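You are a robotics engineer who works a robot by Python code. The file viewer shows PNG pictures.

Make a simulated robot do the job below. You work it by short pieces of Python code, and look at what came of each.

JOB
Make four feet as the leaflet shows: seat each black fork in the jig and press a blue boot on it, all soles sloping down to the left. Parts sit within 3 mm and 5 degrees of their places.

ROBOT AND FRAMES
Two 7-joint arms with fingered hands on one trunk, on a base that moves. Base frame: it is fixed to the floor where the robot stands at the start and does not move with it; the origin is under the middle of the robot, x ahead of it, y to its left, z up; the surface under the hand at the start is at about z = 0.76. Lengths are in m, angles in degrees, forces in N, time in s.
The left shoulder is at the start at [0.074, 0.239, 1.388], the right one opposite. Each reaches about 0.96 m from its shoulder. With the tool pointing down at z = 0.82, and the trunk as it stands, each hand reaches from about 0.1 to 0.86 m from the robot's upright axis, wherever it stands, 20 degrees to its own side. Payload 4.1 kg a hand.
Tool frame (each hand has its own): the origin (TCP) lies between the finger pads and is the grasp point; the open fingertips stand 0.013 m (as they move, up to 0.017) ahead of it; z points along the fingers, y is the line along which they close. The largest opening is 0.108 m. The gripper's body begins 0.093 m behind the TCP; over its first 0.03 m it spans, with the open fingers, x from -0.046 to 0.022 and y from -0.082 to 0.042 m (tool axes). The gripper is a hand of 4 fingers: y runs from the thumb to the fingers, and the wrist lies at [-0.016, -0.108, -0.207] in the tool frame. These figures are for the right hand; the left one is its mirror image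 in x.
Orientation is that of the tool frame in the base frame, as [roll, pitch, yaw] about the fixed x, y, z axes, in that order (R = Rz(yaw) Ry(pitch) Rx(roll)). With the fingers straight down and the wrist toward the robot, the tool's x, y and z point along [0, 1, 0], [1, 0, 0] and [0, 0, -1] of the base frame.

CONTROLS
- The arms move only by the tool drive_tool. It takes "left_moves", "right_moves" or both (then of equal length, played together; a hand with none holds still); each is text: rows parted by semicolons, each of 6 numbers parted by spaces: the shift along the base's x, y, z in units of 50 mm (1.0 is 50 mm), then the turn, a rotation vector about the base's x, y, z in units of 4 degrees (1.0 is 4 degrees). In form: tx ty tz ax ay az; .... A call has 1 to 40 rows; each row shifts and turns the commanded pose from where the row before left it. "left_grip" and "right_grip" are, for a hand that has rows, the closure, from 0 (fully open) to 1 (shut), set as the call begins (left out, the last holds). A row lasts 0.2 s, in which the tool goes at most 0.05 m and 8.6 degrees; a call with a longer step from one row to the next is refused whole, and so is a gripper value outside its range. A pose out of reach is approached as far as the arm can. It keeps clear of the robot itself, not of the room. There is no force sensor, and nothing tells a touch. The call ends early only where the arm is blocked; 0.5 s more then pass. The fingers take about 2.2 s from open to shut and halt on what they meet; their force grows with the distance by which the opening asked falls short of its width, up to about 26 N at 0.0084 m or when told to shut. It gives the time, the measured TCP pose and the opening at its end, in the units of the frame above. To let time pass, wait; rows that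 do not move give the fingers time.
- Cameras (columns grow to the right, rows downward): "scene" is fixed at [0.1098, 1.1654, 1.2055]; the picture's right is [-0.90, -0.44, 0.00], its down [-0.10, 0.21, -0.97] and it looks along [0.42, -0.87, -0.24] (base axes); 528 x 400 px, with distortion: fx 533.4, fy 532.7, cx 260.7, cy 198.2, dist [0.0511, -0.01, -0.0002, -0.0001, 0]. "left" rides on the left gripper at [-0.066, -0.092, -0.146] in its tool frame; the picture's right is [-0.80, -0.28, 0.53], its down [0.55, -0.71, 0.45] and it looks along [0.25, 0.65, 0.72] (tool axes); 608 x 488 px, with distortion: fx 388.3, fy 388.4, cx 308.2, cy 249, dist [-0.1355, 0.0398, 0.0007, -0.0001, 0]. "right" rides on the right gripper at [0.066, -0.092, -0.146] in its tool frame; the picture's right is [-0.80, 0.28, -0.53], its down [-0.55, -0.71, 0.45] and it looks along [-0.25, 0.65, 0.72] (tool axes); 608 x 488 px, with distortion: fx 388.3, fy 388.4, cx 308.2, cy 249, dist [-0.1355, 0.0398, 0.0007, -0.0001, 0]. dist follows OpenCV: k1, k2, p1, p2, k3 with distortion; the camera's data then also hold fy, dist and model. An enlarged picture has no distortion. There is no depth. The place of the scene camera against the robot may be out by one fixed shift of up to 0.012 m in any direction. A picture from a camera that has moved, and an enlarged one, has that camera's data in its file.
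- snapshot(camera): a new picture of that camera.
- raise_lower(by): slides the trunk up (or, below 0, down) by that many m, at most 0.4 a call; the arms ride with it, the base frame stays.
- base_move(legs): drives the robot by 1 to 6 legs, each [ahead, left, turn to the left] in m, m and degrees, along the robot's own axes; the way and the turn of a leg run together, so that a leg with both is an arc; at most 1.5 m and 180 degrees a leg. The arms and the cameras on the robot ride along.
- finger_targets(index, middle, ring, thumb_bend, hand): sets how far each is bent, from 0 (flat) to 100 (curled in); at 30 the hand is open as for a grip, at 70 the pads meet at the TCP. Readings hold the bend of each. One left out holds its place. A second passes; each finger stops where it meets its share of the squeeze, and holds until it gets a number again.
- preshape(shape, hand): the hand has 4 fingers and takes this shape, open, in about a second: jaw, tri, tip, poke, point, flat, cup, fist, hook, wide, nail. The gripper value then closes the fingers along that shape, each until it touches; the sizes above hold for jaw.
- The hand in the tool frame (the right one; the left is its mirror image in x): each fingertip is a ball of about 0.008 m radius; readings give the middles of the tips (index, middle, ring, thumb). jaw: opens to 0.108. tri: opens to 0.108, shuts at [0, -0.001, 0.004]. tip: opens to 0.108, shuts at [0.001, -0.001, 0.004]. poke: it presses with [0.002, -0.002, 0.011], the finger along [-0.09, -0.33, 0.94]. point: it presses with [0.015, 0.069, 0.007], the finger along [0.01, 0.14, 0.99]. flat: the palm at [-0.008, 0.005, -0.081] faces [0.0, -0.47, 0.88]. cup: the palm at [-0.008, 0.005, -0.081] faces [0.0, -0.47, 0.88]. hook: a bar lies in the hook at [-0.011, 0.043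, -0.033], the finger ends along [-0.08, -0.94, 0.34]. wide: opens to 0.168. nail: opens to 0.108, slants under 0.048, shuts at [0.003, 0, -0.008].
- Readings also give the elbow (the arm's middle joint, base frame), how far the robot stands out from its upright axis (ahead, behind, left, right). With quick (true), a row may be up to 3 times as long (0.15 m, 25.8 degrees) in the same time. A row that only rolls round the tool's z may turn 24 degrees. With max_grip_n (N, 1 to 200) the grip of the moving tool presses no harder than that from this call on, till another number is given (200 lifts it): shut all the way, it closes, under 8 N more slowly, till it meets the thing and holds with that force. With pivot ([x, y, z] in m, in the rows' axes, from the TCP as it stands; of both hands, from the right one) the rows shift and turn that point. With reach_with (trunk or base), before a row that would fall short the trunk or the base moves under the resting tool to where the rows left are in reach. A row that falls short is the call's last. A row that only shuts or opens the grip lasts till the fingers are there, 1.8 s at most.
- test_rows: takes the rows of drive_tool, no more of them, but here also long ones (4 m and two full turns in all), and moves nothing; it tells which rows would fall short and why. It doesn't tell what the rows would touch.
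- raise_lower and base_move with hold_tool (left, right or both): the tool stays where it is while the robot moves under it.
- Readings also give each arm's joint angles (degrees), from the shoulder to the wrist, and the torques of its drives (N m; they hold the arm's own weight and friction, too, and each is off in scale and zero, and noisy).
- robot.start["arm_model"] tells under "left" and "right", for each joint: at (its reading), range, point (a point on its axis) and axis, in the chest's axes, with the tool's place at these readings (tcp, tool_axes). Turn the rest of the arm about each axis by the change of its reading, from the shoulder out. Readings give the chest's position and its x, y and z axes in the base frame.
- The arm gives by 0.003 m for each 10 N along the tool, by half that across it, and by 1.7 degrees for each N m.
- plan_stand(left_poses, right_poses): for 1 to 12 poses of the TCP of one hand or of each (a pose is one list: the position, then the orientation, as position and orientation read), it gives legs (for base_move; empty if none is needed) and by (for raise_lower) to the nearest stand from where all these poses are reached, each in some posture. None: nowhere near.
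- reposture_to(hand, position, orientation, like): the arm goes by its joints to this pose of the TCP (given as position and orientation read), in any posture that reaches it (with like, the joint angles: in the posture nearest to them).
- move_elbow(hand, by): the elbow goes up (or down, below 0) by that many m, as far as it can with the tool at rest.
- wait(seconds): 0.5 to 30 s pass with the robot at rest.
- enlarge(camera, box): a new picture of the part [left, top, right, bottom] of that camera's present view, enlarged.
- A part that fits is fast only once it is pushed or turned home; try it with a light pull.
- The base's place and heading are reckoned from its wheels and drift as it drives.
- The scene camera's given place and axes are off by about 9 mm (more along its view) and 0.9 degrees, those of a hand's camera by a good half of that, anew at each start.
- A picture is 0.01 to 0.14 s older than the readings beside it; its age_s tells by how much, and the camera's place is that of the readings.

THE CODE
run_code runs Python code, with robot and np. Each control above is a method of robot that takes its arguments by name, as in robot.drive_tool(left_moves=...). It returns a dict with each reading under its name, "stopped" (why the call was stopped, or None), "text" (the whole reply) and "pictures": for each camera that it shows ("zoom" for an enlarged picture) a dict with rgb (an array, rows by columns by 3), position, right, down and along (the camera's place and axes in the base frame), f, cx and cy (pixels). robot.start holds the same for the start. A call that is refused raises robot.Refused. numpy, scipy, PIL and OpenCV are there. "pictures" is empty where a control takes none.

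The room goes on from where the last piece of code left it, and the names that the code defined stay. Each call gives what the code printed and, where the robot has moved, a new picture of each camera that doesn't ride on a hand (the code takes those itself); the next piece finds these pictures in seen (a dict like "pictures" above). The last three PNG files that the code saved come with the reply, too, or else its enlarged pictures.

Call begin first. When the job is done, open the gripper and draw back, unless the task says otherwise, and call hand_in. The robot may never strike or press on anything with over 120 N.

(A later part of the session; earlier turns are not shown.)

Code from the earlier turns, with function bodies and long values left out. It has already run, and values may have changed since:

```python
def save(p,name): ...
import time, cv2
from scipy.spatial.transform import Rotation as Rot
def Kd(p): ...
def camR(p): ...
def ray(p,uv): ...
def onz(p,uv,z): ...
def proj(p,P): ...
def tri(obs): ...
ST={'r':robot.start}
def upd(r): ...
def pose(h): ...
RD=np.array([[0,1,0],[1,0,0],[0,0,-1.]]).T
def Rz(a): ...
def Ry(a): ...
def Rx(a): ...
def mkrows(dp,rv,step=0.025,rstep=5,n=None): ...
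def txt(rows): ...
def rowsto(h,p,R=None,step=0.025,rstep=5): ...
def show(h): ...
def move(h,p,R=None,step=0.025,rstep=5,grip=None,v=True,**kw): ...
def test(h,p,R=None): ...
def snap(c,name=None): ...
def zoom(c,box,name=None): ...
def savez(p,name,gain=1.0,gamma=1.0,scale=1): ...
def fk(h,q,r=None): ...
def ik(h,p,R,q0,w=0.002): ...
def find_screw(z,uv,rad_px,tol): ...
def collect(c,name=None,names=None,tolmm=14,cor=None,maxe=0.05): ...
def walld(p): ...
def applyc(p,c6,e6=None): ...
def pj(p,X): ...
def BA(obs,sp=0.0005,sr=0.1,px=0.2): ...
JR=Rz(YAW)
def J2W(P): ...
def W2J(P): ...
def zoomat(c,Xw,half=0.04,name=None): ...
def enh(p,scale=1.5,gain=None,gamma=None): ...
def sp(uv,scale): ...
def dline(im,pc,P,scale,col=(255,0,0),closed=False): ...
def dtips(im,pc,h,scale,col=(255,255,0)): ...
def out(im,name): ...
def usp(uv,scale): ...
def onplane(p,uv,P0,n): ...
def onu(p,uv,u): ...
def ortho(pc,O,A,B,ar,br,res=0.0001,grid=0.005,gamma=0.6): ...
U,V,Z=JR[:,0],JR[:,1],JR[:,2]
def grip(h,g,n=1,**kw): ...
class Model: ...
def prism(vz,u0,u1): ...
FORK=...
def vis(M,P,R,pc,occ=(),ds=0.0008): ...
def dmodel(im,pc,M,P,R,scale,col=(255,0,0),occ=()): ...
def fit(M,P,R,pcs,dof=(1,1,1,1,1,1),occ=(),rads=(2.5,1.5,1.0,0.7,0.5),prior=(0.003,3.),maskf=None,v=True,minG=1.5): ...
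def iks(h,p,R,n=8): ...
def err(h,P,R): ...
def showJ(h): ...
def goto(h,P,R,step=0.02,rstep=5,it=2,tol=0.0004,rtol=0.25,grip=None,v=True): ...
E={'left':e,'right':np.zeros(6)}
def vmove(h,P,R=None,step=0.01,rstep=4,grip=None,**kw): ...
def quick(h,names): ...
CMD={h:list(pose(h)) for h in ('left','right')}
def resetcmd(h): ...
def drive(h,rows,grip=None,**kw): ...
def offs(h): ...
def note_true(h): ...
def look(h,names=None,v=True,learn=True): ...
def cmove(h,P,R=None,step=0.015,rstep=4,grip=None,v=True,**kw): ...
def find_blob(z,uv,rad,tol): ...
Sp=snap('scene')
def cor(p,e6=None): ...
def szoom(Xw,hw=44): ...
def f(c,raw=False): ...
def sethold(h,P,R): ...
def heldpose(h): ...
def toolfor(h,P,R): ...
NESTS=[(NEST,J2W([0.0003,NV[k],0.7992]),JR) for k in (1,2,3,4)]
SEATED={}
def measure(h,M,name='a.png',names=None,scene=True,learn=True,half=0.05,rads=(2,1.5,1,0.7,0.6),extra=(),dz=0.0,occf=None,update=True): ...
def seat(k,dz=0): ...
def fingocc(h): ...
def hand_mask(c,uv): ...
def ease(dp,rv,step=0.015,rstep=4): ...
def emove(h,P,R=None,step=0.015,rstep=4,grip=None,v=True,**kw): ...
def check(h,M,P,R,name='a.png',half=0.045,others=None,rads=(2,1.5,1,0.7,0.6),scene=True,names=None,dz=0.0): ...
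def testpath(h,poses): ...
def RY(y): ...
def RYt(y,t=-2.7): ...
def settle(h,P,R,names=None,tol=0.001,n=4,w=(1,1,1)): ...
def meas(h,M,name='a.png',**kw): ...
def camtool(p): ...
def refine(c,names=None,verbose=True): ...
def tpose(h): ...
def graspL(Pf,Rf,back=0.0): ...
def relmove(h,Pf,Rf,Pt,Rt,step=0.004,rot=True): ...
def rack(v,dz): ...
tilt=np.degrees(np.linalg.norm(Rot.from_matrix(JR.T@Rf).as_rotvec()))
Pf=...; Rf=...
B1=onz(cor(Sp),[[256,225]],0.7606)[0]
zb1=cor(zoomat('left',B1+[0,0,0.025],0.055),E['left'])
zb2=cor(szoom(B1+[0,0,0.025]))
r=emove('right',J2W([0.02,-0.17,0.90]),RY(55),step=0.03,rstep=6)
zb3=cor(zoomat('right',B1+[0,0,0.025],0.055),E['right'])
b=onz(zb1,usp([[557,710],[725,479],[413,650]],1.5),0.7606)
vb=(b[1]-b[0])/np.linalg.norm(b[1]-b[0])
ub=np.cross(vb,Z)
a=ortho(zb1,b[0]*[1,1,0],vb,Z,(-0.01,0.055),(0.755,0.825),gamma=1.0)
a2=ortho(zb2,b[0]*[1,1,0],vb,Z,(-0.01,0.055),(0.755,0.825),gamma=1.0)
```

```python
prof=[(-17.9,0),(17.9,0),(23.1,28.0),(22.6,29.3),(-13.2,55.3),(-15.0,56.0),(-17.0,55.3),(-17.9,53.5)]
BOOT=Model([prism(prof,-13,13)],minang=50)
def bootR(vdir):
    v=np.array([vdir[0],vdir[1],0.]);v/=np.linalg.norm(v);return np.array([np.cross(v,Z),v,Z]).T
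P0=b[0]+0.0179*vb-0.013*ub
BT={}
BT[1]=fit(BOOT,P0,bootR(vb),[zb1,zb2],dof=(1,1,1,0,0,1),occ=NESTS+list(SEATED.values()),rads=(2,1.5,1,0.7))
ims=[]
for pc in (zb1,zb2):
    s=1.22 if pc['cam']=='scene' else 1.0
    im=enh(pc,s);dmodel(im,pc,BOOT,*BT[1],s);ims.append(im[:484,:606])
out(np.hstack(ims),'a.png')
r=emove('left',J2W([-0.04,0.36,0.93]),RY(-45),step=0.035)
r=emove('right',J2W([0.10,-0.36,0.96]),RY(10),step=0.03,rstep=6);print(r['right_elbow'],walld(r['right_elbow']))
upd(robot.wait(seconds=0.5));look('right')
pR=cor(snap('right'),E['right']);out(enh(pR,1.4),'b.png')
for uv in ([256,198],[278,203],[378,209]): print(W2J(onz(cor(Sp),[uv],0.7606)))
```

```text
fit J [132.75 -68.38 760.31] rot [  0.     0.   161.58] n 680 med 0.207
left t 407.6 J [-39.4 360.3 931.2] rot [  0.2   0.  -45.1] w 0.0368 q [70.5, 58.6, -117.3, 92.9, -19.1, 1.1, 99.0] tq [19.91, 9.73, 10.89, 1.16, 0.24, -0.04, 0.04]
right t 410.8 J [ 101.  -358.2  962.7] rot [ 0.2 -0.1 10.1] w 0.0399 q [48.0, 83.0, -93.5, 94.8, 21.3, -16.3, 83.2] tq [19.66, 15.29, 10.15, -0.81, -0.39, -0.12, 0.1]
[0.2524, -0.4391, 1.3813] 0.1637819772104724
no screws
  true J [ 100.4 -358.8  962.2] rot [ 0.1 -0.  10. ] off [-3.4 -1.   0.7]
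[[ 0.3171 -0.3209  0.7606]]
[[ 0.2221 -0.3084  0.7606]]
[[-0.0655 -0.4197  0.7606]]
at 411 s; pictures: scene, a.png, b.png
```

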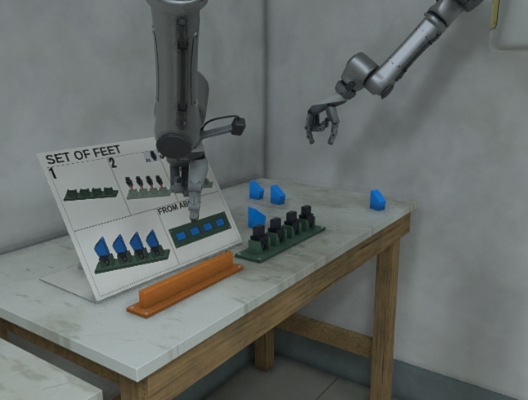

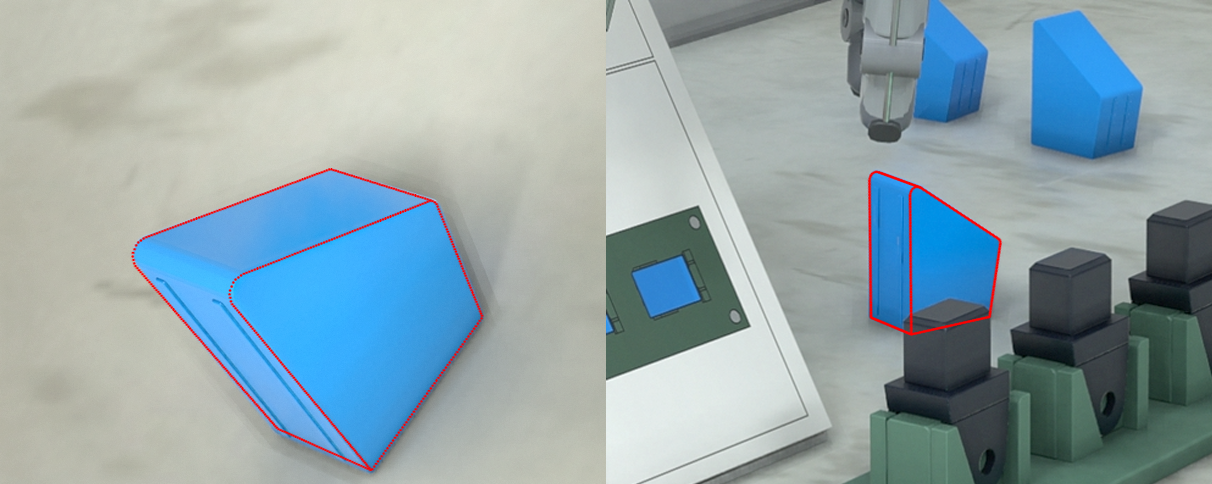

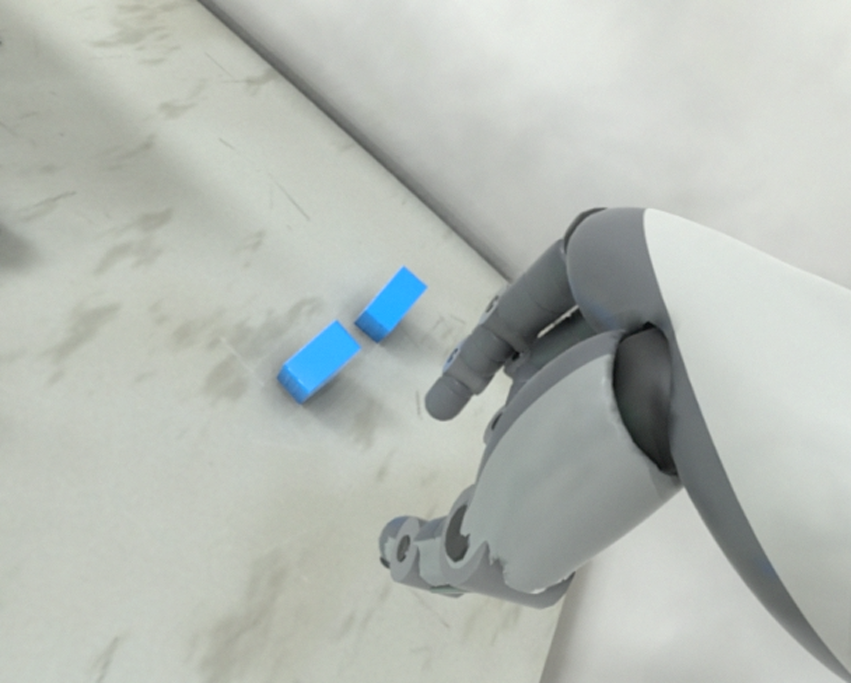

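```python
BV=np.array(prism(prof,-13.2,13.2))*1e-3
BOOT=Model([prism(prof,-13.2,13.2)],minang=50)
def bmask(p):
    a=np.asarray(p['rgb']).astype(int);return ((a[...,2]-a[...,0])>45)
def silh(pc,P,R):
    m=np.zeros(pc['rgb'].shape[:2],np.uint8);uv=proj(pc,BV@R.T+P)
    cv2.fillConvexPoly(m,cv2.convexHull(np.round(uv*8).astype(np.int32)),1,cv2.LINE_8,3);return m>0
from scipy.optimize import minimize
def findboot(P0,pcs,yaws=range(0,360,45),z=0.7604):
    ms=[bmask(p) for p in pcs];best=None
    def c(x):
        P=np.array([P0[0]+x[0]*1e-3,P0[1]+x[1]*1e-3,z]);R=JR@Rz(x[2]);t=0
        for pc,m in zip(pcs,ms):
            s=silh(pc,P,R);ring=cv2.dilate(s.astype(np.uint8),np.ones((21,21),np.uint8))>0
            t+=1-(s&m).sum()/max(1,(s|(m&ring)).sum())
        return t
    for y in yaws:
        s=minimize(c,[0,0,y],method='Nelder-Mead',options=dict(initial_simplex=np.array([[0,0,y],[8,0,y],[0,8,y],[0,0,y+20]]),xatol=0.3,fatol=0.002,maxfev=90))
        if best is None or s.fun<best.fun: best=s
    x=best.x;print('sil',round(best.fun,3));return np.array([P0[0]+x[0]*1e-3,P0[1]+x[1]*1e-3,z]),JR@Rz(x[2])
def montage(pcs,M,P,R,occ=()):
    ims=[]
    for pc in pcs:
        s=1.22 if pc['cam']=='scene' else 1.0
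        im=enh(pc,s);dmodel(im,pc,M,P,R,s,occ=occ);ims.append(cv2.copyMakeBorder(im,0,20,0,20,0)[:484,:606])
    return np.hstack(ims)
rows=[]
for k,uv,uvs in ((2,[319/1.4,362/1.4],[278,194]),(3,[391/1.4,304/1.4],[256,190])):
    P0,_=tri([(pR,uv),(cor(Sp),uvs)]);print(W2J(P0))
    pcs=[cor(zoomat('right',P0,0.05),E['right']),cor(szoom(P0))]
    P,R=findboot(P0,pcs,yaws=(60,90,120));BT[k]=fit(BOOT,P,R,pcs,dof=(1,1,1,0,0,1),rads=(2,1.5,1,0.7));rows.append(montage(pcs,BOOT,*BT[k]))
out(np.vstack(rows),'a.png')
r=emove('right',J2W([-0.13,-0.42,0.93]),RY(5),step=0.03,rstep=6);print(r['right_elbow'],walld(r['right_elbow']))
upd(robot.wait(seconds=0.5));look('right')
P0=J2W([-0.06,-0.415,0.785]);pcs=[cor(zoomat('right',P0,0.06),E['right']),cor(szoom(P0))]
P,R=findboot(P0,pcs,yaws=(40,70,100));BT[4]=fit(BOOT,P,R,pcs,dof=(1,1,1,0,0,1),rads=(2,1.5,1,0.7));out(montage(pcs,BOOT,*BT[4]),'b.png')
out(enh(snap('right'),1.2),'c.png')
```

```text
[ 0.2214 -0.307   0.7904]
sil 0.078
fit J [ 223.7  -306.95  760.41] rot [ 0.   0.  80.3] n 684 med 0.089
[ 0.3153 -0.3191  0.7879]
sil 0.056
fit J [ 315.25 -319.24  760.32] rot [ 0.    0.   91.27] n 698 med 0.01
right t 413.8 J [-129.8 -420.7  927.9] rot [ 0.1 -0.1  5.1] w 0.0399 q [-15.8, 95.3, -48.1, 108.0, -36.6, -18.1, 129.7] tq [5.12, 17.59, 8.05, 0.25, 0.12, -0.53, 0.1]
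[0.0872, -0.4684, 1.401] 0.10446355005435946
right ['J2', 'J3'] e [ 2.08 -0.03 -0.01] [ 0.   -0.   -0.04] res [-2.05  0.23  0.44 -0.35]
  true J [-128.8 -419.8  927.9] rot [ 0.1 -0.1  5.1] off [-2.4 -1.2 -1.2]
sil 0.06
fit J [ -61.43 -420.39  760.63] rot [ 0.    0.   64.86] n 727 med 0.097
at 414 s; pictures: scene, a.png, b.png, c.png
```

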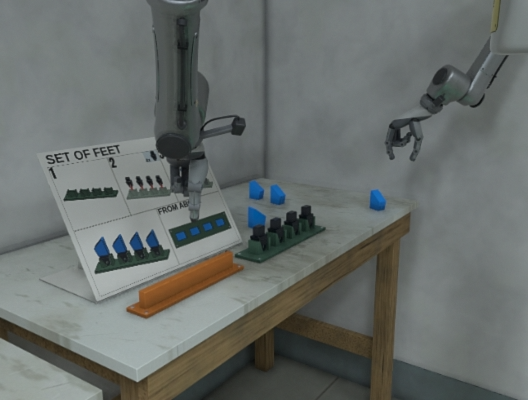

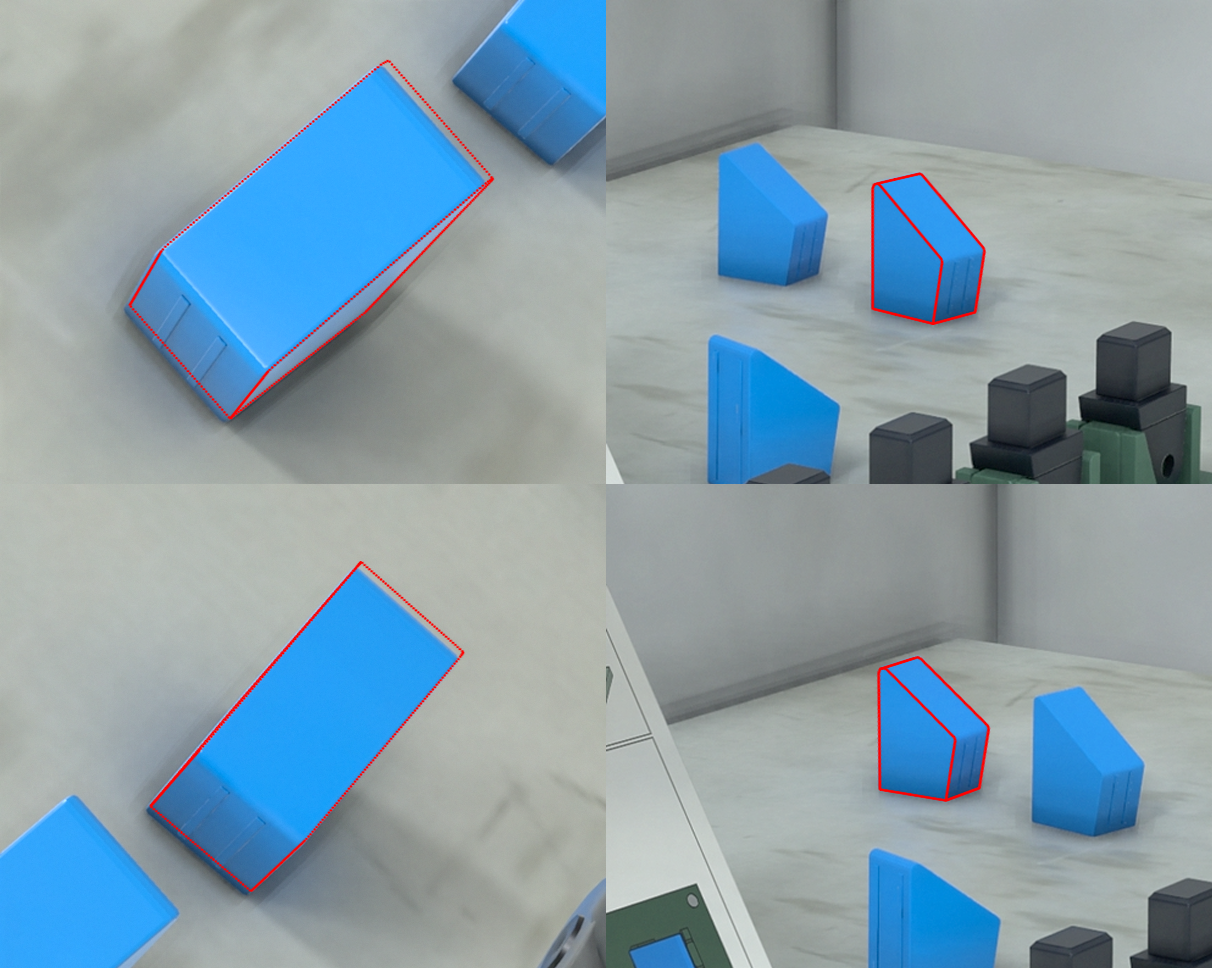

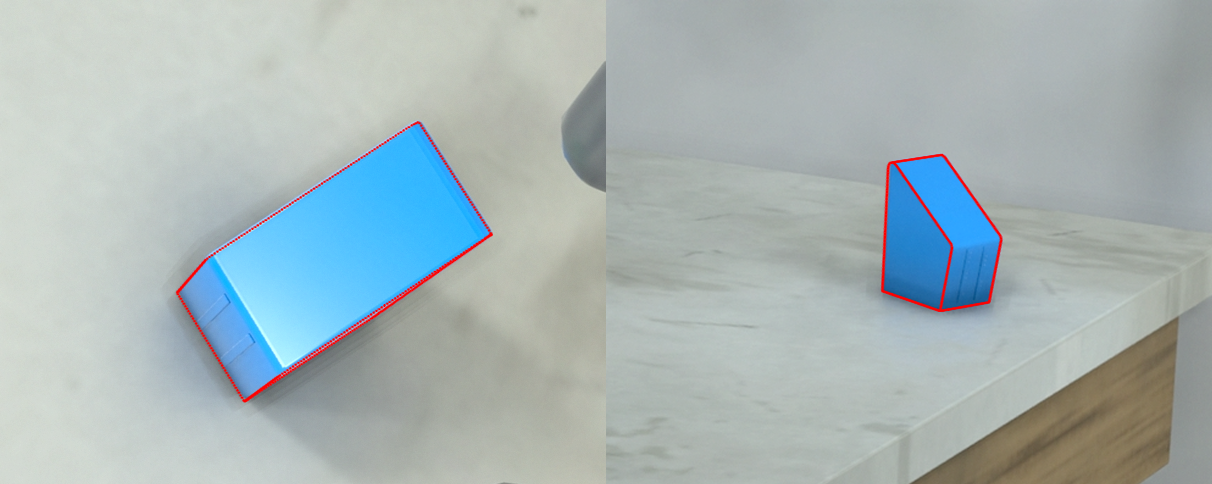

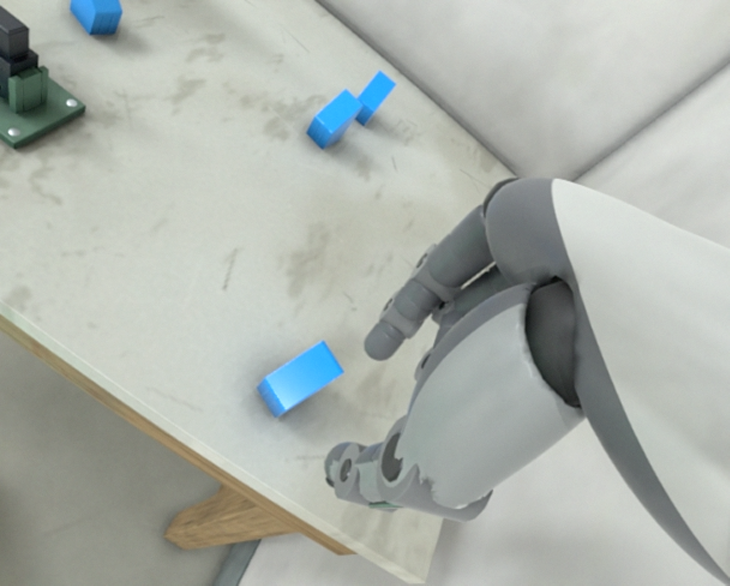

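```python
r=emove('right',J2W([-0.08,-0.40,0.93]),RY(20),step=0.03,rstep=6)
r=upd(robot.move_elbow(hand='right',by=-0.2));print(r['stopped'],r['right_elbow'],walld(r['right_elbow']));showJ('right')
def graspB(Pb,Rb,h=0.035,v=-0.002,tilt=0,back=0.0,flip=False,pre=-2.5):
    Rt=Rb@Rx(-tilt)@(Rz(180) if flip else np.eye(3))@Ry(pre)@RD
    return Pb+Rb@np.array([0,v,h])-Rt@np.array([0,-0.001,0.0037+back]),Rt
Pp,Rp=graspB(*BT[4])
print(W2J(Pp),ik('right',Pp,Rp,ST['r']['right_joint angles']))
def bootseat(k,dz=0): return SEATED['F%d'%k][1]+np.array([0,0,0.0085+dz])
Pq,Rq=graspB(bootseat(4),JR)
r=testpath('right',[graspB(*BT[4],back=0.07),(Pp,Rp),graspB(*BT[4],back=0.1),graspB(bootseat(4,0.04),JR),(Pq,Rq)])
```

```text
right t 415.6 J [ -80.3 -398.2  931.6] rot [ 0.1  0.4 19.9] w 0.0399 q [-3.6, 92.3, -52.1, 101.2, -35.5, -3.7, 118.2] tq [6.88, 18.55, 9.72, 0.28, 0.23, -0.51, 0.17]
None [0.0864, -0.4664, 1.3593] 0.10628130561236618
right t 418.1 J [ -80.7 -398.   930.6] rot [ 0.2 -0.3 19.9] w 0.0399 q [-13.7, 89.9, -40.3, 108.5, -0.1, -9.9, 79.5] tq [5.26, 18.33, 9.61, 0.67, -0.32, -0.06, 0.15]
[-0.0593 -0.4205  0.7994] (array([ 10.,  68., -57.,  57., -25.,  45.,  60.]), 0.0)
8 every row is in reach
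right fingertips at the last pose, as now bent (base frame): [[0.602, -0.111, 0.842], [0.565, -0.114, 0.897], [0.558, -0.131, 0.905], [0.544, -0.103, 0.842]]
at 418 s; pictures: scene
```

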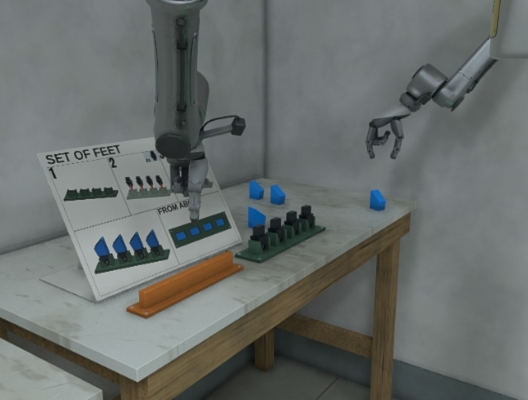

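```python
def wallclear():
    r=ST['r'];el=np.array(r['right_elbow']);ymin=r['chest position'][1]-r['stands out'][3]
    p,R=pose('right');wr=p+R@np.array([-0.016,-0.108,-0.207])
    x=el[0] if el[1]<wr[1]+0.02 else wr[0]
    return round(walld([x,ymin]),3),round(walld(el),3),round(walld(wr),3)
def gmove(h,P,R,n=4,step=0.025,rstep=5,grip=None,minc=0.012):
    o=offs(h);p0=CMD[h][0]+o[:3];R0_=Rot.from_rotvec(o[3:]).as_matrix()@CMD[h][1];rv=Rot.from_matrix(R@R0_.T).as_rotvec()
    for i in range(1,n+1):
        r=emove(h,p0+(np.array(P)-p0)*i/n,Rot.from_rotvec(rv*i/n).as_matrix()@R0_,step,rstep,grip,v=False);c=wallclear()
        print('  wall',c,'elbow',r[h+'_elbow'],r[h+'_joint angles'])
        if r['stopped'] or c[0]<minc: print('HALT');r=dict(r);r['stopped']=r['stopped'] or 'wall';break
    showJ(h);return r
print(wallclear(),ST['r']['stands out'])
r=gmove('right',*graspB(*BT[4],back=0.075),n=5,grip=0.55)
```

```text
(np.float64(0.04), np.float64(0.106), np.float64(0.208)) [0.65, 0.289, 0.575, 0.689]
  wall (np.float64(0.046), np.float64(0.105), np.float64(0.187)) elbow [0.0987, -0.4696, 1.3557] [-8.7, 89.6, -45.9, 102.9, -0.1, -0.2, 73.2]
  wall (np.float64(0.043), np.float64(0.114), np.float64(0.168)) elbow [0.1133, -0.464, 1.3529] [-1.8, 89.3, -53.6, 96.8, -1.6, 9.7, 68.9]
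  wall (np.float64(0.038), np.float64(0.115), np.float64(0.151)) elbow [0.1281, -0.4649, 1.3368] [3.9, 87.4, -59.3, 89.7, -5.2, 19.6, 65.4]
  wall (np.float64(0.073), np.float64(0.123), np.float64(0.136)) elbow [0.1427, -0.4597, 1.3232] [8.7, 84.9, -63.5, 82.2, -9.1, 29.4, 62.2]
  wall (np.float64(0.056), np.float64(0.129), np.float64(0.123)) elbow [0.1593, -0.4571, 1.3074] [13.0, 81.9, -66.6, 74.4, -13.2, 38.8, 58.5]
right t 423.1 J [ -60.1 -423.2  874.4] rot [ 0.1 -2.7 64.8] w 0.0487 q [13.0, 81.9, -66.6, 74.4, -13.2, 38.8, 58.5] tq [11.39, 20.35, 9.09, -1.1, 0.93, 0.24, 0.1]
at 423 s; pictures: scene
```

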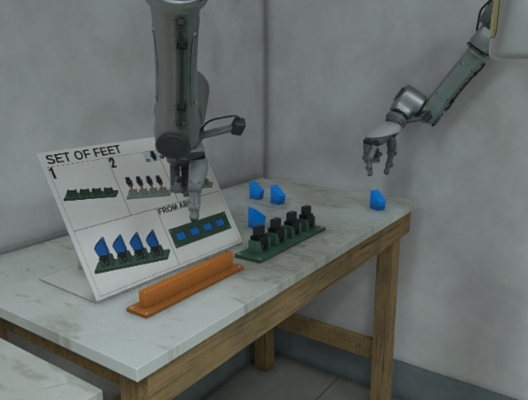

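```python
def checkB(h,P,R,name='a.png',half=0.06,scene=True,dof=(1,1,1,0,0,1),rads=(3,2,1.5,1,0.7),names=None,learn=True):
    upd(robot.wait(seconds=0.5));look(h,names,learn=learn)
    pcs=[cor(zoomat(h,P+[0,0,0.025],half),E[h])]+([cor(szoom(P+[0,0,0.025]))] if scene else [])
    oc=fingocc(h)+NESTS+[o for o in SEATED.values() if np.linalg.norm(o[1]-P)>0.012]
    Pf,Rf=fit(BOOT,P,R,pcs,dof=dof,occ=oc,rads=rads,prior=(0.002,4));out(montage(pcs,BOOT,Pf,Rf,oc),name);return Pf,Rf
BT[4]=checkB('right',*BT[4])
r=gmove('right',*graspB(*BT[4],back=0.02),n=2,step=0.012)
if not r['stopped']:
    BT[4]=checkB('right',*BT[4])
    r=emove('right',*graspB(*BT[4]),step=0.006);print(wallclear())
    checkB('right',*BT[4],'b.png')
```

```text
right ['J2', 'J3'] e [-0.05  0.15 -0.04] [0.   0.02 0.01] res [-0.16  0.04  0.12 -0.05]
  true J [ -61.  -421.7  874.7] rot [ 0.2 -2.6 64.7] off [-3.5 -0.2 -0.3]
fit J [ -62.33 -419.1   760.77] rot [ 0.    0.   64.48] n 688 med 0.005
  wall (np.float64(0.058), np.float64(0.139), np.float64(0.124)) elbow [0.1649, -0.4482, 1.281] [13.1, 78.1, -67.2, 70.0, -13.1, 39.4, 56.8]
  wall (np.float64(0.062), np.float64(0.149), np.float64(0.126)) elbow [0.17, -0.439, 1.2596] [13.4, 74.0, -67.8, 65.2, -13.0, 40.2, 55.1]
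right t 425.7 J [ -59.7 -419.4  818. ] rot [ 0.3 -2.7 64.7] w 0.0487 q [13.4, 74.0, -67.8, 65.2, -13.0, 40.2, 55.1] tq [10.75, 20.56, 8.79, -0.88, 0.77, 0.2, 0.12]
right ['J2', 'J3'] e [-0.4   1.2   0.03] [0.01 0.01 0.07] res [-0.36 -0.04  0.13  0.  ]
  true J [ -60.5 -418.6  818.8] rot [ 0.2 -2.7 64.7] off [-3.3  0.5 -0.7]
fit J [ -62.25 -419.24  760.67] rot [ 0.    0.   64.62] n 629 med 0.111
right t 427.6 J [ -60.2 -418.5  798.8] rot [ 0.  -2.5 64.8] w 0.0487 q [13.4, 71.2, -68.1, 61.7, -12.8, 40.6, 53.6] tq [10.6, 20.37, 8.53, -0.87, 0.76, 0.19, 0.14]
(np.float64(0.064), np.float64(0.156), np.float64(0.128))
right ['J2', 'J3'] e [-0.    0.17 -0.09] [-0.    0.02  0.01] res [-0.23 -0.01  0.16  0.  ]
  true J [ -60.3 -418.8  798.8] rot [-0.  -2.5 64.7] off [-3.3  0.8 -1. ]
fit J [ -62.16 -419.35  760.71] rot [ 0.    0.   64.52] n 593 med 0.069
at 428 s; pictures: scene, a.png, b.png
```

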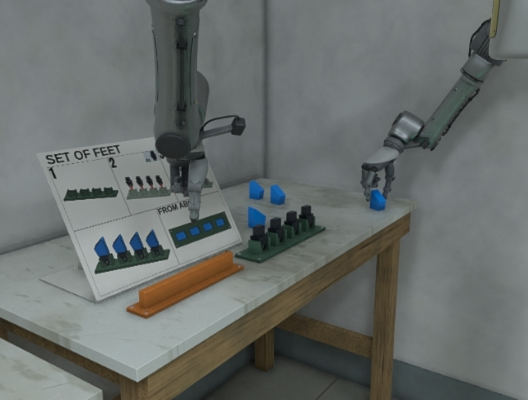

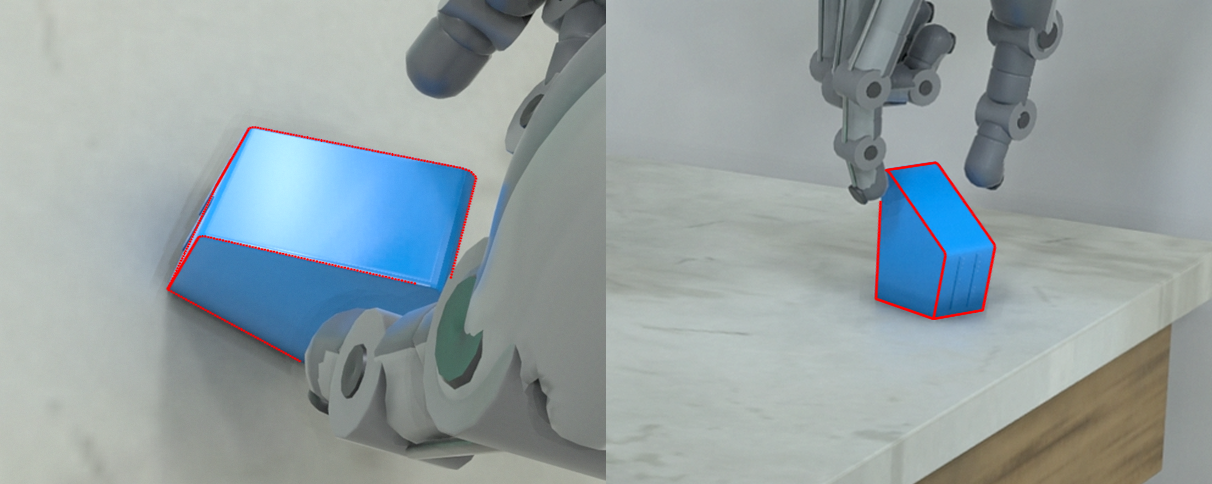

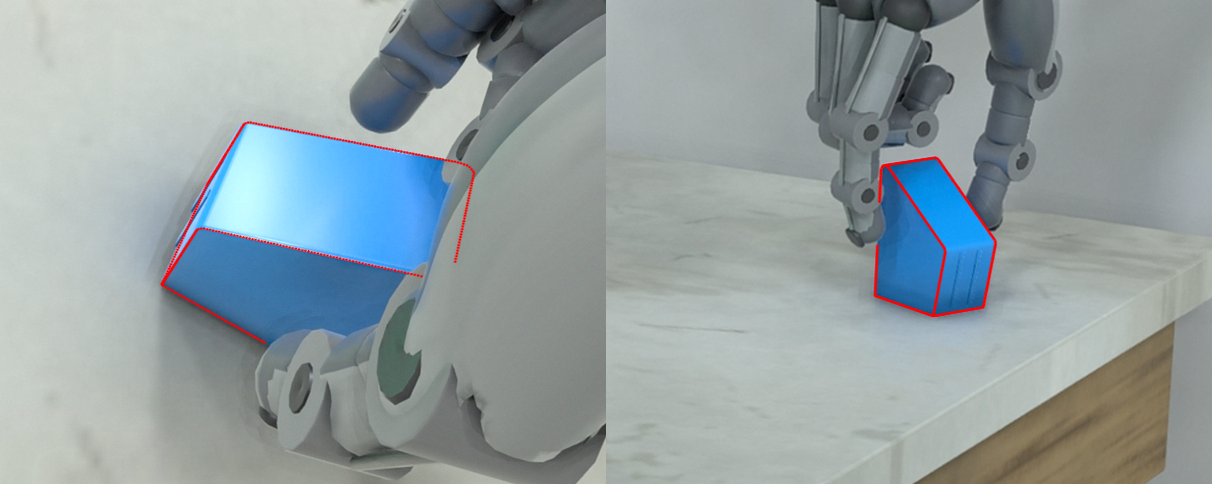

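```python
r=drive('right',mkrows([0,0,-0.003],[0,0,0],n=2)+[np.zeros(6)]);upd(robot.wait(seconds=0.5));look('right')
r=grip('right',1.0,1,max_grip_n=12); r=grip('right',1.0,2)
sethold('right',*BT[4])
r=drive('right',ease([0,0,0.010],[0,0,0],step=0.004)); showJ('right')
Pf,Rf=meas('right',BOOT,'a.png',rads=(3,2,1.5,1,0.7),half=0.06,dz=0.02)
r=upd(robot.wait(seconds=4)); print(r['right_width'],r['right_fingertips'])
Pf,Rf=measure('right',BOOT,'b.png',learn=False,half=0.06,dz=0.02)
```

```text
right ['J2'] e [-0.44  0.14 -0.27] [-0.02  0.01  0.04] res [-0.04 -0.  ]
  true J [ -61.1 -420.4  796. ] rot [-0.  -2.5 64.8] off [-3.6  0.5 -1. ]
grip 1.0 w 0.0211 [61.0, 97.0, 99.0, 62.0] [[0.0005, 0.018, 0.0054], [-0.0088, -0.0042, -0.0578], [-0.027, -0.0077, -0.0666], [-0.0007, -0.0194, 0.003]] None
grip 1.0 w 0.0221 [62.0, 100.0, 100.0, 62.0] [[0.0013, 0.0182, 0.0039], [-0.0093, -0.0022, -0.0629], [-0.0272, -0.0039, -0.0709], [-0.0007, -0.0194, 0.003]] None
  in hand [ 1.56 -1.   35.35]
right t 433.5 J [ -59.6 -421.2  805. ] rot [-0.2 -2.5 64.7] w 0.0221 q [13.4, 72.2, -68.0, 62.7, -12.9, 40.5, 54.1] tq [10.69, 19.42, 8.43, -1.29, 0.9, 0.32, 0.11]
right ['J2', 'J3'] e [ 0.1   0.09 -0.1 ] [-0.01  0.01 -0.  ] res [-0.22 -0.02  0.18  0.01]
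  true J [ -60.  -420.1  805.2] rot [-0.  -2.5 64.7] off [-3.5  0.3 -1.2]
fit J [ -61.75 -419.36  770.54] rot [-0.14 -0.65 65.77] n 502 med 0.077
  in hand [ 1.87 -1.56 34.61]
0.0221 [[0.0013, 0.0182, 0.0039], [-0.0092, -0.0021, -0.0644], [-0.0272, -0.0039, -0.0709], [-0.0007, -0.0194, 0.003]]
right ['J2'] e [-0.1   0.01 -0.11] [-0.01  0.01  0.01] res [-0.01  0.  ]
  true J [ -60.2 -420.2  805.2] rot [-0.  -2.5 64.7] off [-3.5  0.3 -1.2]
fit J [ -61.76 -419.42  770.48] rot [-0.03 -0.61 65.97] n 505 med 0.108
  in hand [ 1.76 -1.45 34.67]
at 438 s; pictures: scene, a.png, b.png
```

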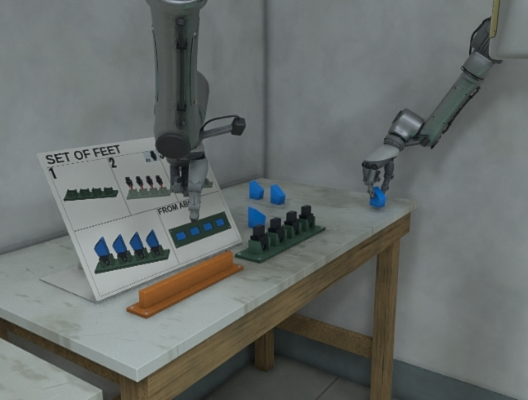

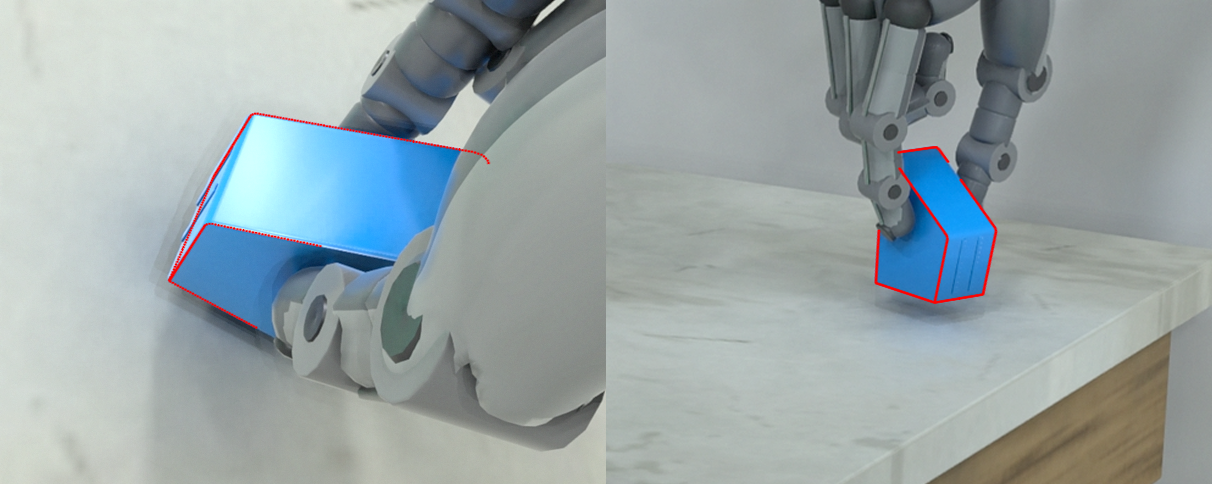

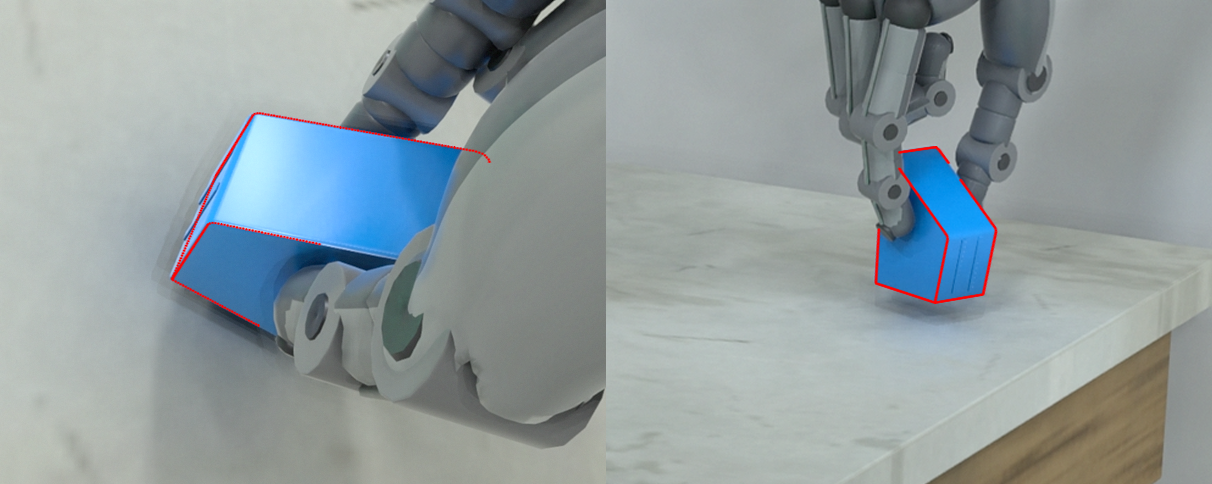

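```python
r=gmove('right',*toolfor('right',J2W([0.02,-0.30,0.84]),JR@Rz(45)),n=2,step=0.015)
Rv=JR@Rz(20)@Rx(52)
if not r['stopped']:
    r=testpath('right',[toolfor('right',J2W([0.03,-0.17,0.90]),Rv)])
    r=gmove('right',*toolfor('right',J2W([0.03,-0.17,0.90]),Rv),n=3,step=0.015)
    Pf,Rf=meas('right',BOOT,'a.png',rads=(3,2,1.5,1,0.7),half=0.06,dz=0.01)
    zs=cor(szoom(Pf));out(enh(zs,2.0,gamma=0.6),'b.png')
    out(ortho(zs,Pf,Rf[:,0],Rf[:,1],(0.02,-0.02),(-0.025,0.025),res=0.00006,gamma=0.6),'c.png')
```

```text
wall (np.float64(0.07), np.float64(0.148), np.float64(0.195)) elbow [0.1862, -0.4424, 1.2684] [18.0, 75.4, -69.6, 76.1, -14.4, 24.5, 68.8]
  wall (np.float64(0.092), np.float64(0.16), np.float64(0.267)) elbow [0.2245, -0.4382, 1.2987] [29.4, 77.4, -79.2, 86.5, -16.0, 8.1, 85.5]
right t 442.0 J [  22.8 -301.9  875.7] rot [-0.2 -2.  43.4] w 0.0214 q [29.4, 77.4, -79.2, 86.5, -16.0, 8.1, 85.5] tq [15.48, 17.18, 10.39, 0.33, 0.37, -0.15, 0.12]
3 every row is in reach
right fingertips at the last pose, as now bent (base frame): [[0.613, -0.195, 0.916], [0.601, -0.256, 0.951], [0.601, -0.273, 0.941], [0.577, -0.201, 0.916]]
  wall (np.float64(0.098), np.float64(0.165), np.float64(0.261)) elbow [0.2312, -0.4341, 1.2906] [30.6, 75.2, -78.9, 83.0, -6.2, 18.4, 92.8]
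  wall (np.float64(0.108), np.float64(0.172), np.float64(0.26)) elbow [0.2415, -0.4282, 1.2716] [30.7, 71.8, -78.5, 79.4, 3.1, 26.4, 100.9]
  wall (np.float64(0.12), np.float64(0.188), np.float64(0.267)) elbow [0.2524, -0.4141, 1.2482] [29.4, 68.1, -76.8, 77.4, 12.1, 32.3, 108.2]
right t 446.9 J [  40.9 -195.4  918.9] rot [51.9 -0.2 17.8] w 0.021 q [29.4, 68.1, -76.8, 77.4, 12.1, 32.3, 108.2] tq [17.87, 16.42, 10.46, 0.42, 0.25, 0.43, 0.04]
right ['J0', 'J1', 'J2', 'K1'] e [ 0.36  0.04 -0.28] [-0.14 -0.02  0.08] res [ 0.1   0.05 -0.08  0.04  0.   -0.07 -0.    0.01]
  true J [  40.8 -195.   919.3] rot [51.6 -0.1 17.7] off [-2.3  0.7 -1.4]
fit J [  30.68 -168.12  899.02] rot [51.45  0.91 20.12] n 549 med 0.099
  in hand [ 1.9  -1.52 35.03]
at 447 s; pictures: scene, a.png, b.png, c.png
```

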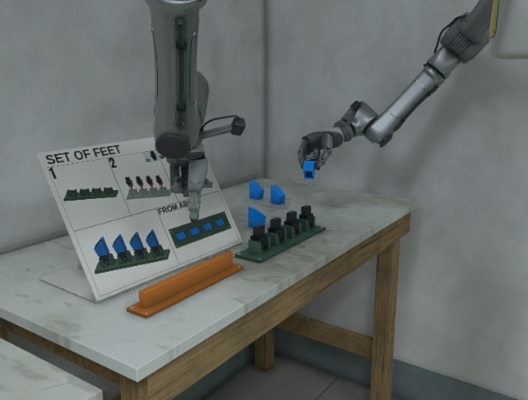

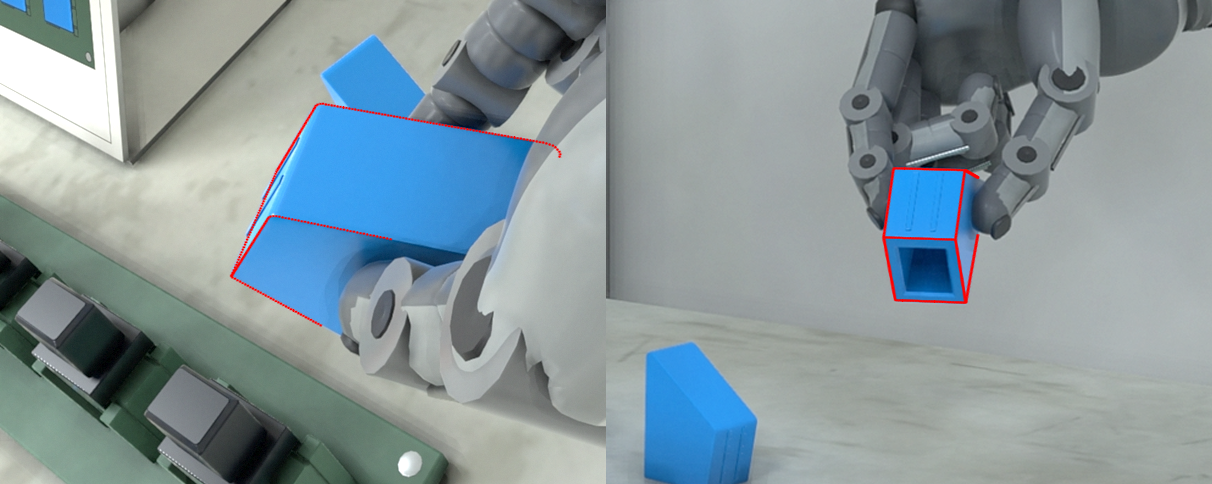

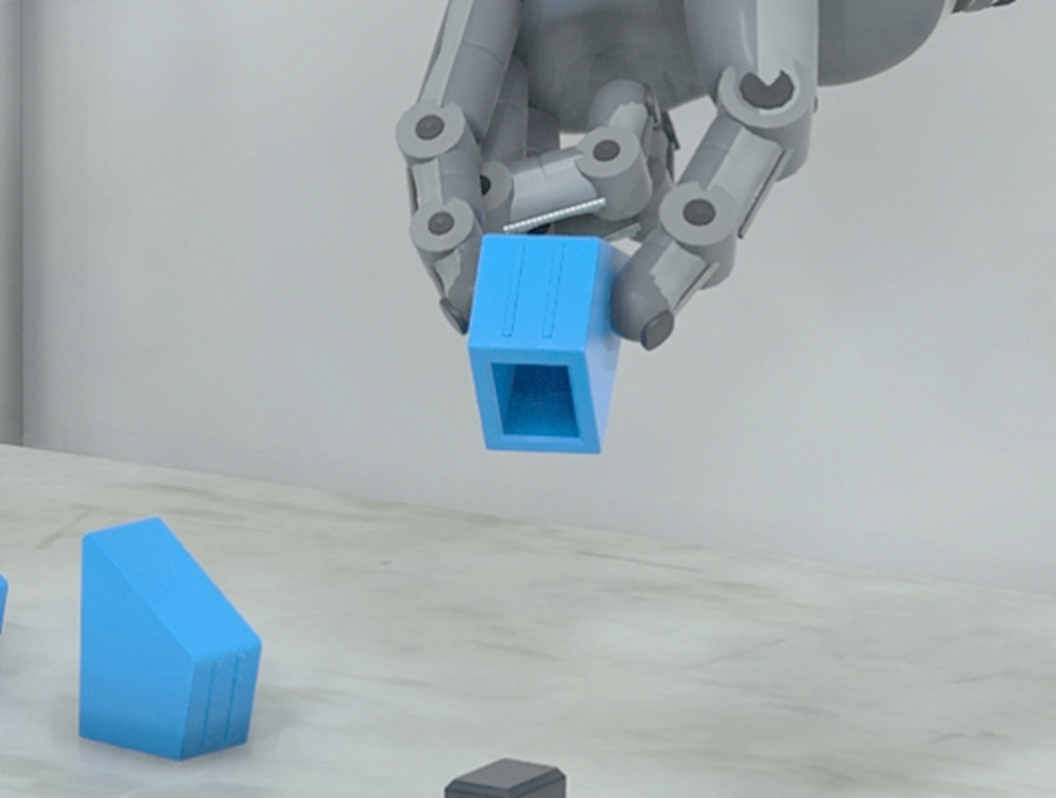

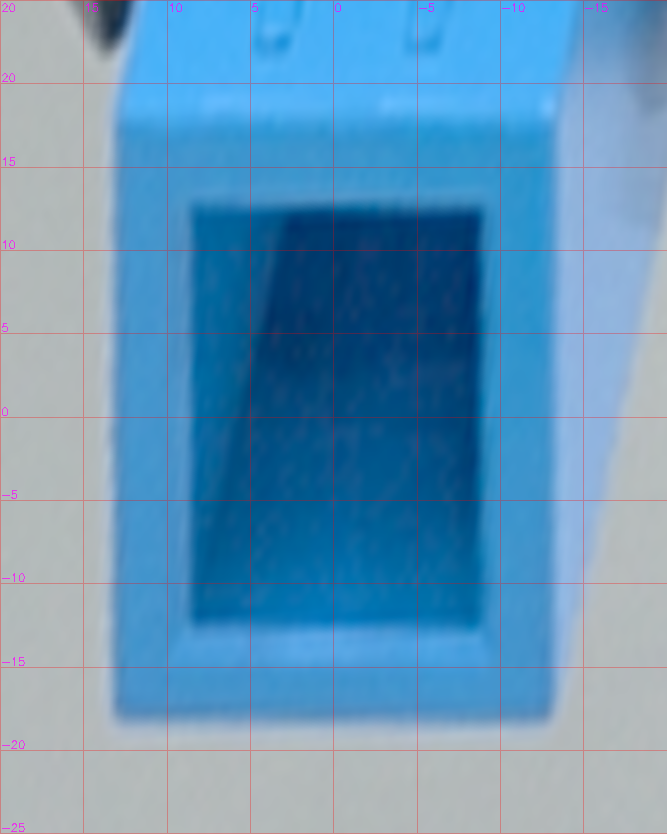

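```python
for k in (1,2,3,4): print(k,np.round(W2J(SEATED['F%d'%k][1])*1e3,2))
def bootseat(k,dz=0):
    v=W2J(SEATED['F%d'%k][1])[1];return J2W([0.0002,v,0.8083+dz])
r=gmove('right',*toolfor('right',bootseat(4,0.045),JR),n=2,step=0.015)
if not r['stopped']:
    Pf,Rf=meas('right',BOOT,'a.png',rads=(3,2,1.5,1,0.7),half=0.06,dz=0.01)
    r=relmove('right',Pf,Rf,bootseat(4,0.027),JR,0.005);showJ('right')
    Pf,Rf=meas('right',BOOT,'b.png',rads=(3,2,1.5,1,0.7),half=0.06,dz=0.01)
```

```text
1 [  0.18 104.01 800.08]
2 [  0.31  34.28 799.88]
3 [  0.33 -36.35 799.97]
4 [  -0.26 -106.1   799.81]
  wall (np.float64(0.106), np.float64(0.174), np.float64(0.387)) elbow [0.2386, -0.4258, 1.2603] [28.2, 70.6, -74.2, 103.4, 3.1, -16.9, 107.7]
  wall (np.float64(0.166), np.float64(0.239), np.float64(0.537)) elbow [0.3051, -0.3726, 1.2249] [37.6, 58.5, -85.3, 113.7, 1.9, -66.1, 105.4]
right t 452.4 J [   0.9 -107.6  886.6] rot [-0.1 -2.8 -0.7] w 0.021 q [37.6, 58.5, -85.3, 113.7, 1.9, -66.1, 105.4] tq [18.8, 9.57, 10.05, 2.91, -1.64, -0.32, 0.14]
right ['J3'] e [ 0.07  0.1  -0.03] [ 0. -0. -0.] res [-0.01 -0.  ]
  true J [   1.2 -108.6  886.7] rot [ 0.  -2.8 -0.7] off [-2.2 -0.6 -2.4]
fit J [   1.42 -106.61  851.79] rot [-0.61 -0.65 -0.15] n 494 med 0.038
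  in hand [ 1.95 -1.51 34.93]
right t 454.4 J [   0.1 -107.3  871.3] rot [ 0.8 -1.9 -0.7] w 0.021 q [36.5, 57.5, -85.1, 111.4, 1.3, -64.0, 105.7] tq [18.67, 10.18, 9.77, 2.87, -1.54, -0.35, 0.12]
right ['J3'] e [ 0.52 -0.85  0.31] [-0.02 -0.01  0.01] res [ 0.03 -0.01]
  true J [   0.3 -107.8  871.7] rot [ 0.8 -2.  -0.8] off [-2.1 -0.3 -1.8]
fit J [  -0.03 -105.36  836.72] rot [-0.33 -0.05 -0.57] n 497 med 0.003
  in hand [ 1.97 -1.55 35.01]
at 455 s; pictures: scene, a.png, b.png
```

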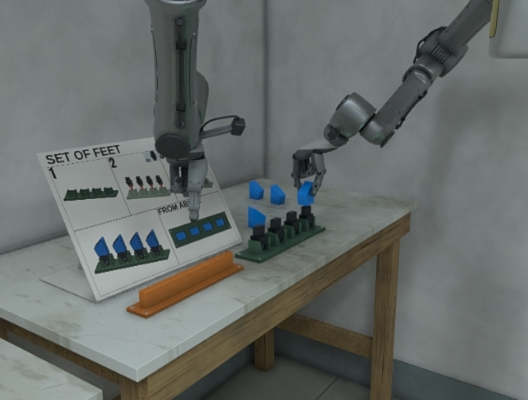

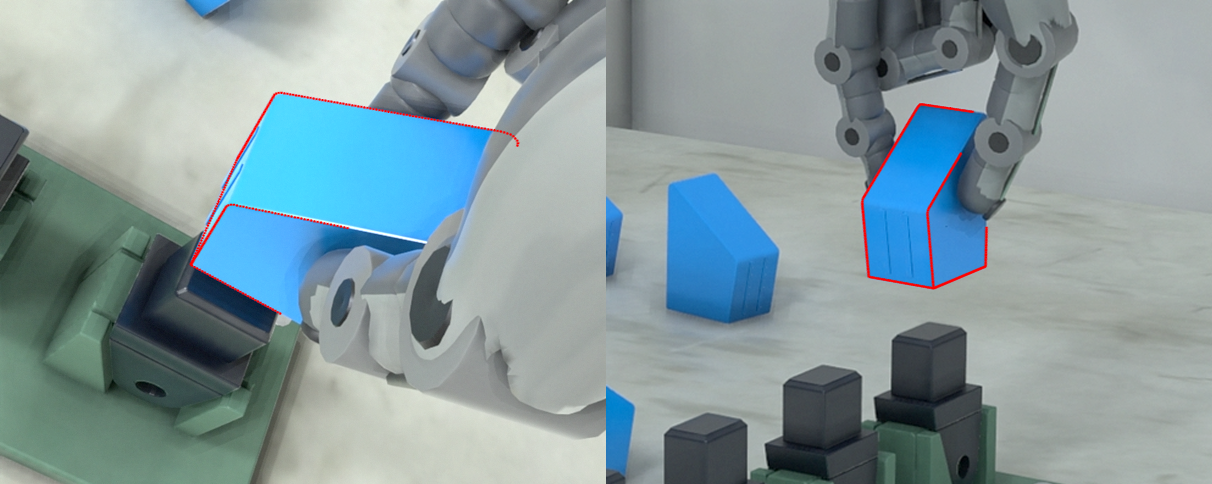

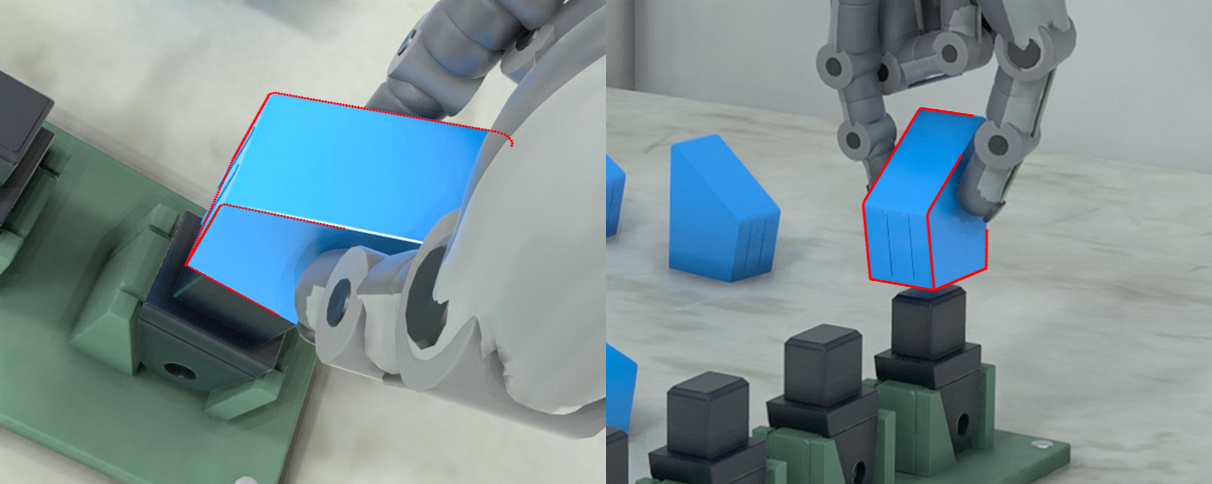

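```python
r=drive('right',mkrows(JR@np.array([0.0001,-0.0006,-0.003]),[0,0,0.4],n=2)+[np.zeros(6)]+mkrows([0,0,-0.009],[0,0,0],step=0.002));showJ('right')
Pf,Rf=meas('right',BOOT,'a.png',rads=(3,2,1.5,1,0.7),half=0.06,dz=0.01,learn=False)
```

```text
right t 457.0 J [  -0.7 -107.8  859.8] rot [ 0.8 -2.  -0.2] w 0.021 q [35.6, 56.8, -85.1, 109.5, 0.3, -62.4, 105.6] tq [19.08, 10.42, 9.76, 3.06, -1.44, -0.29, 0.13]
right ['J3'] e [ 0.35 -0.2   0.15] [-0.01 -0.01  0.  ] res [ 0.01 -0.01]
  true J [   0.  -108.8  859.9] rot [ 0.8 -1.9 -0.3] off [-2.1 -0.3 -1.8]
fit J [  -0.34 -105.94  824.77] rot [0.59 0.16 0.25] n 484 med 0.012
  in hand [ 2.38 -1.56 35.12]
at 458 s; pictures: scene, a.png
```

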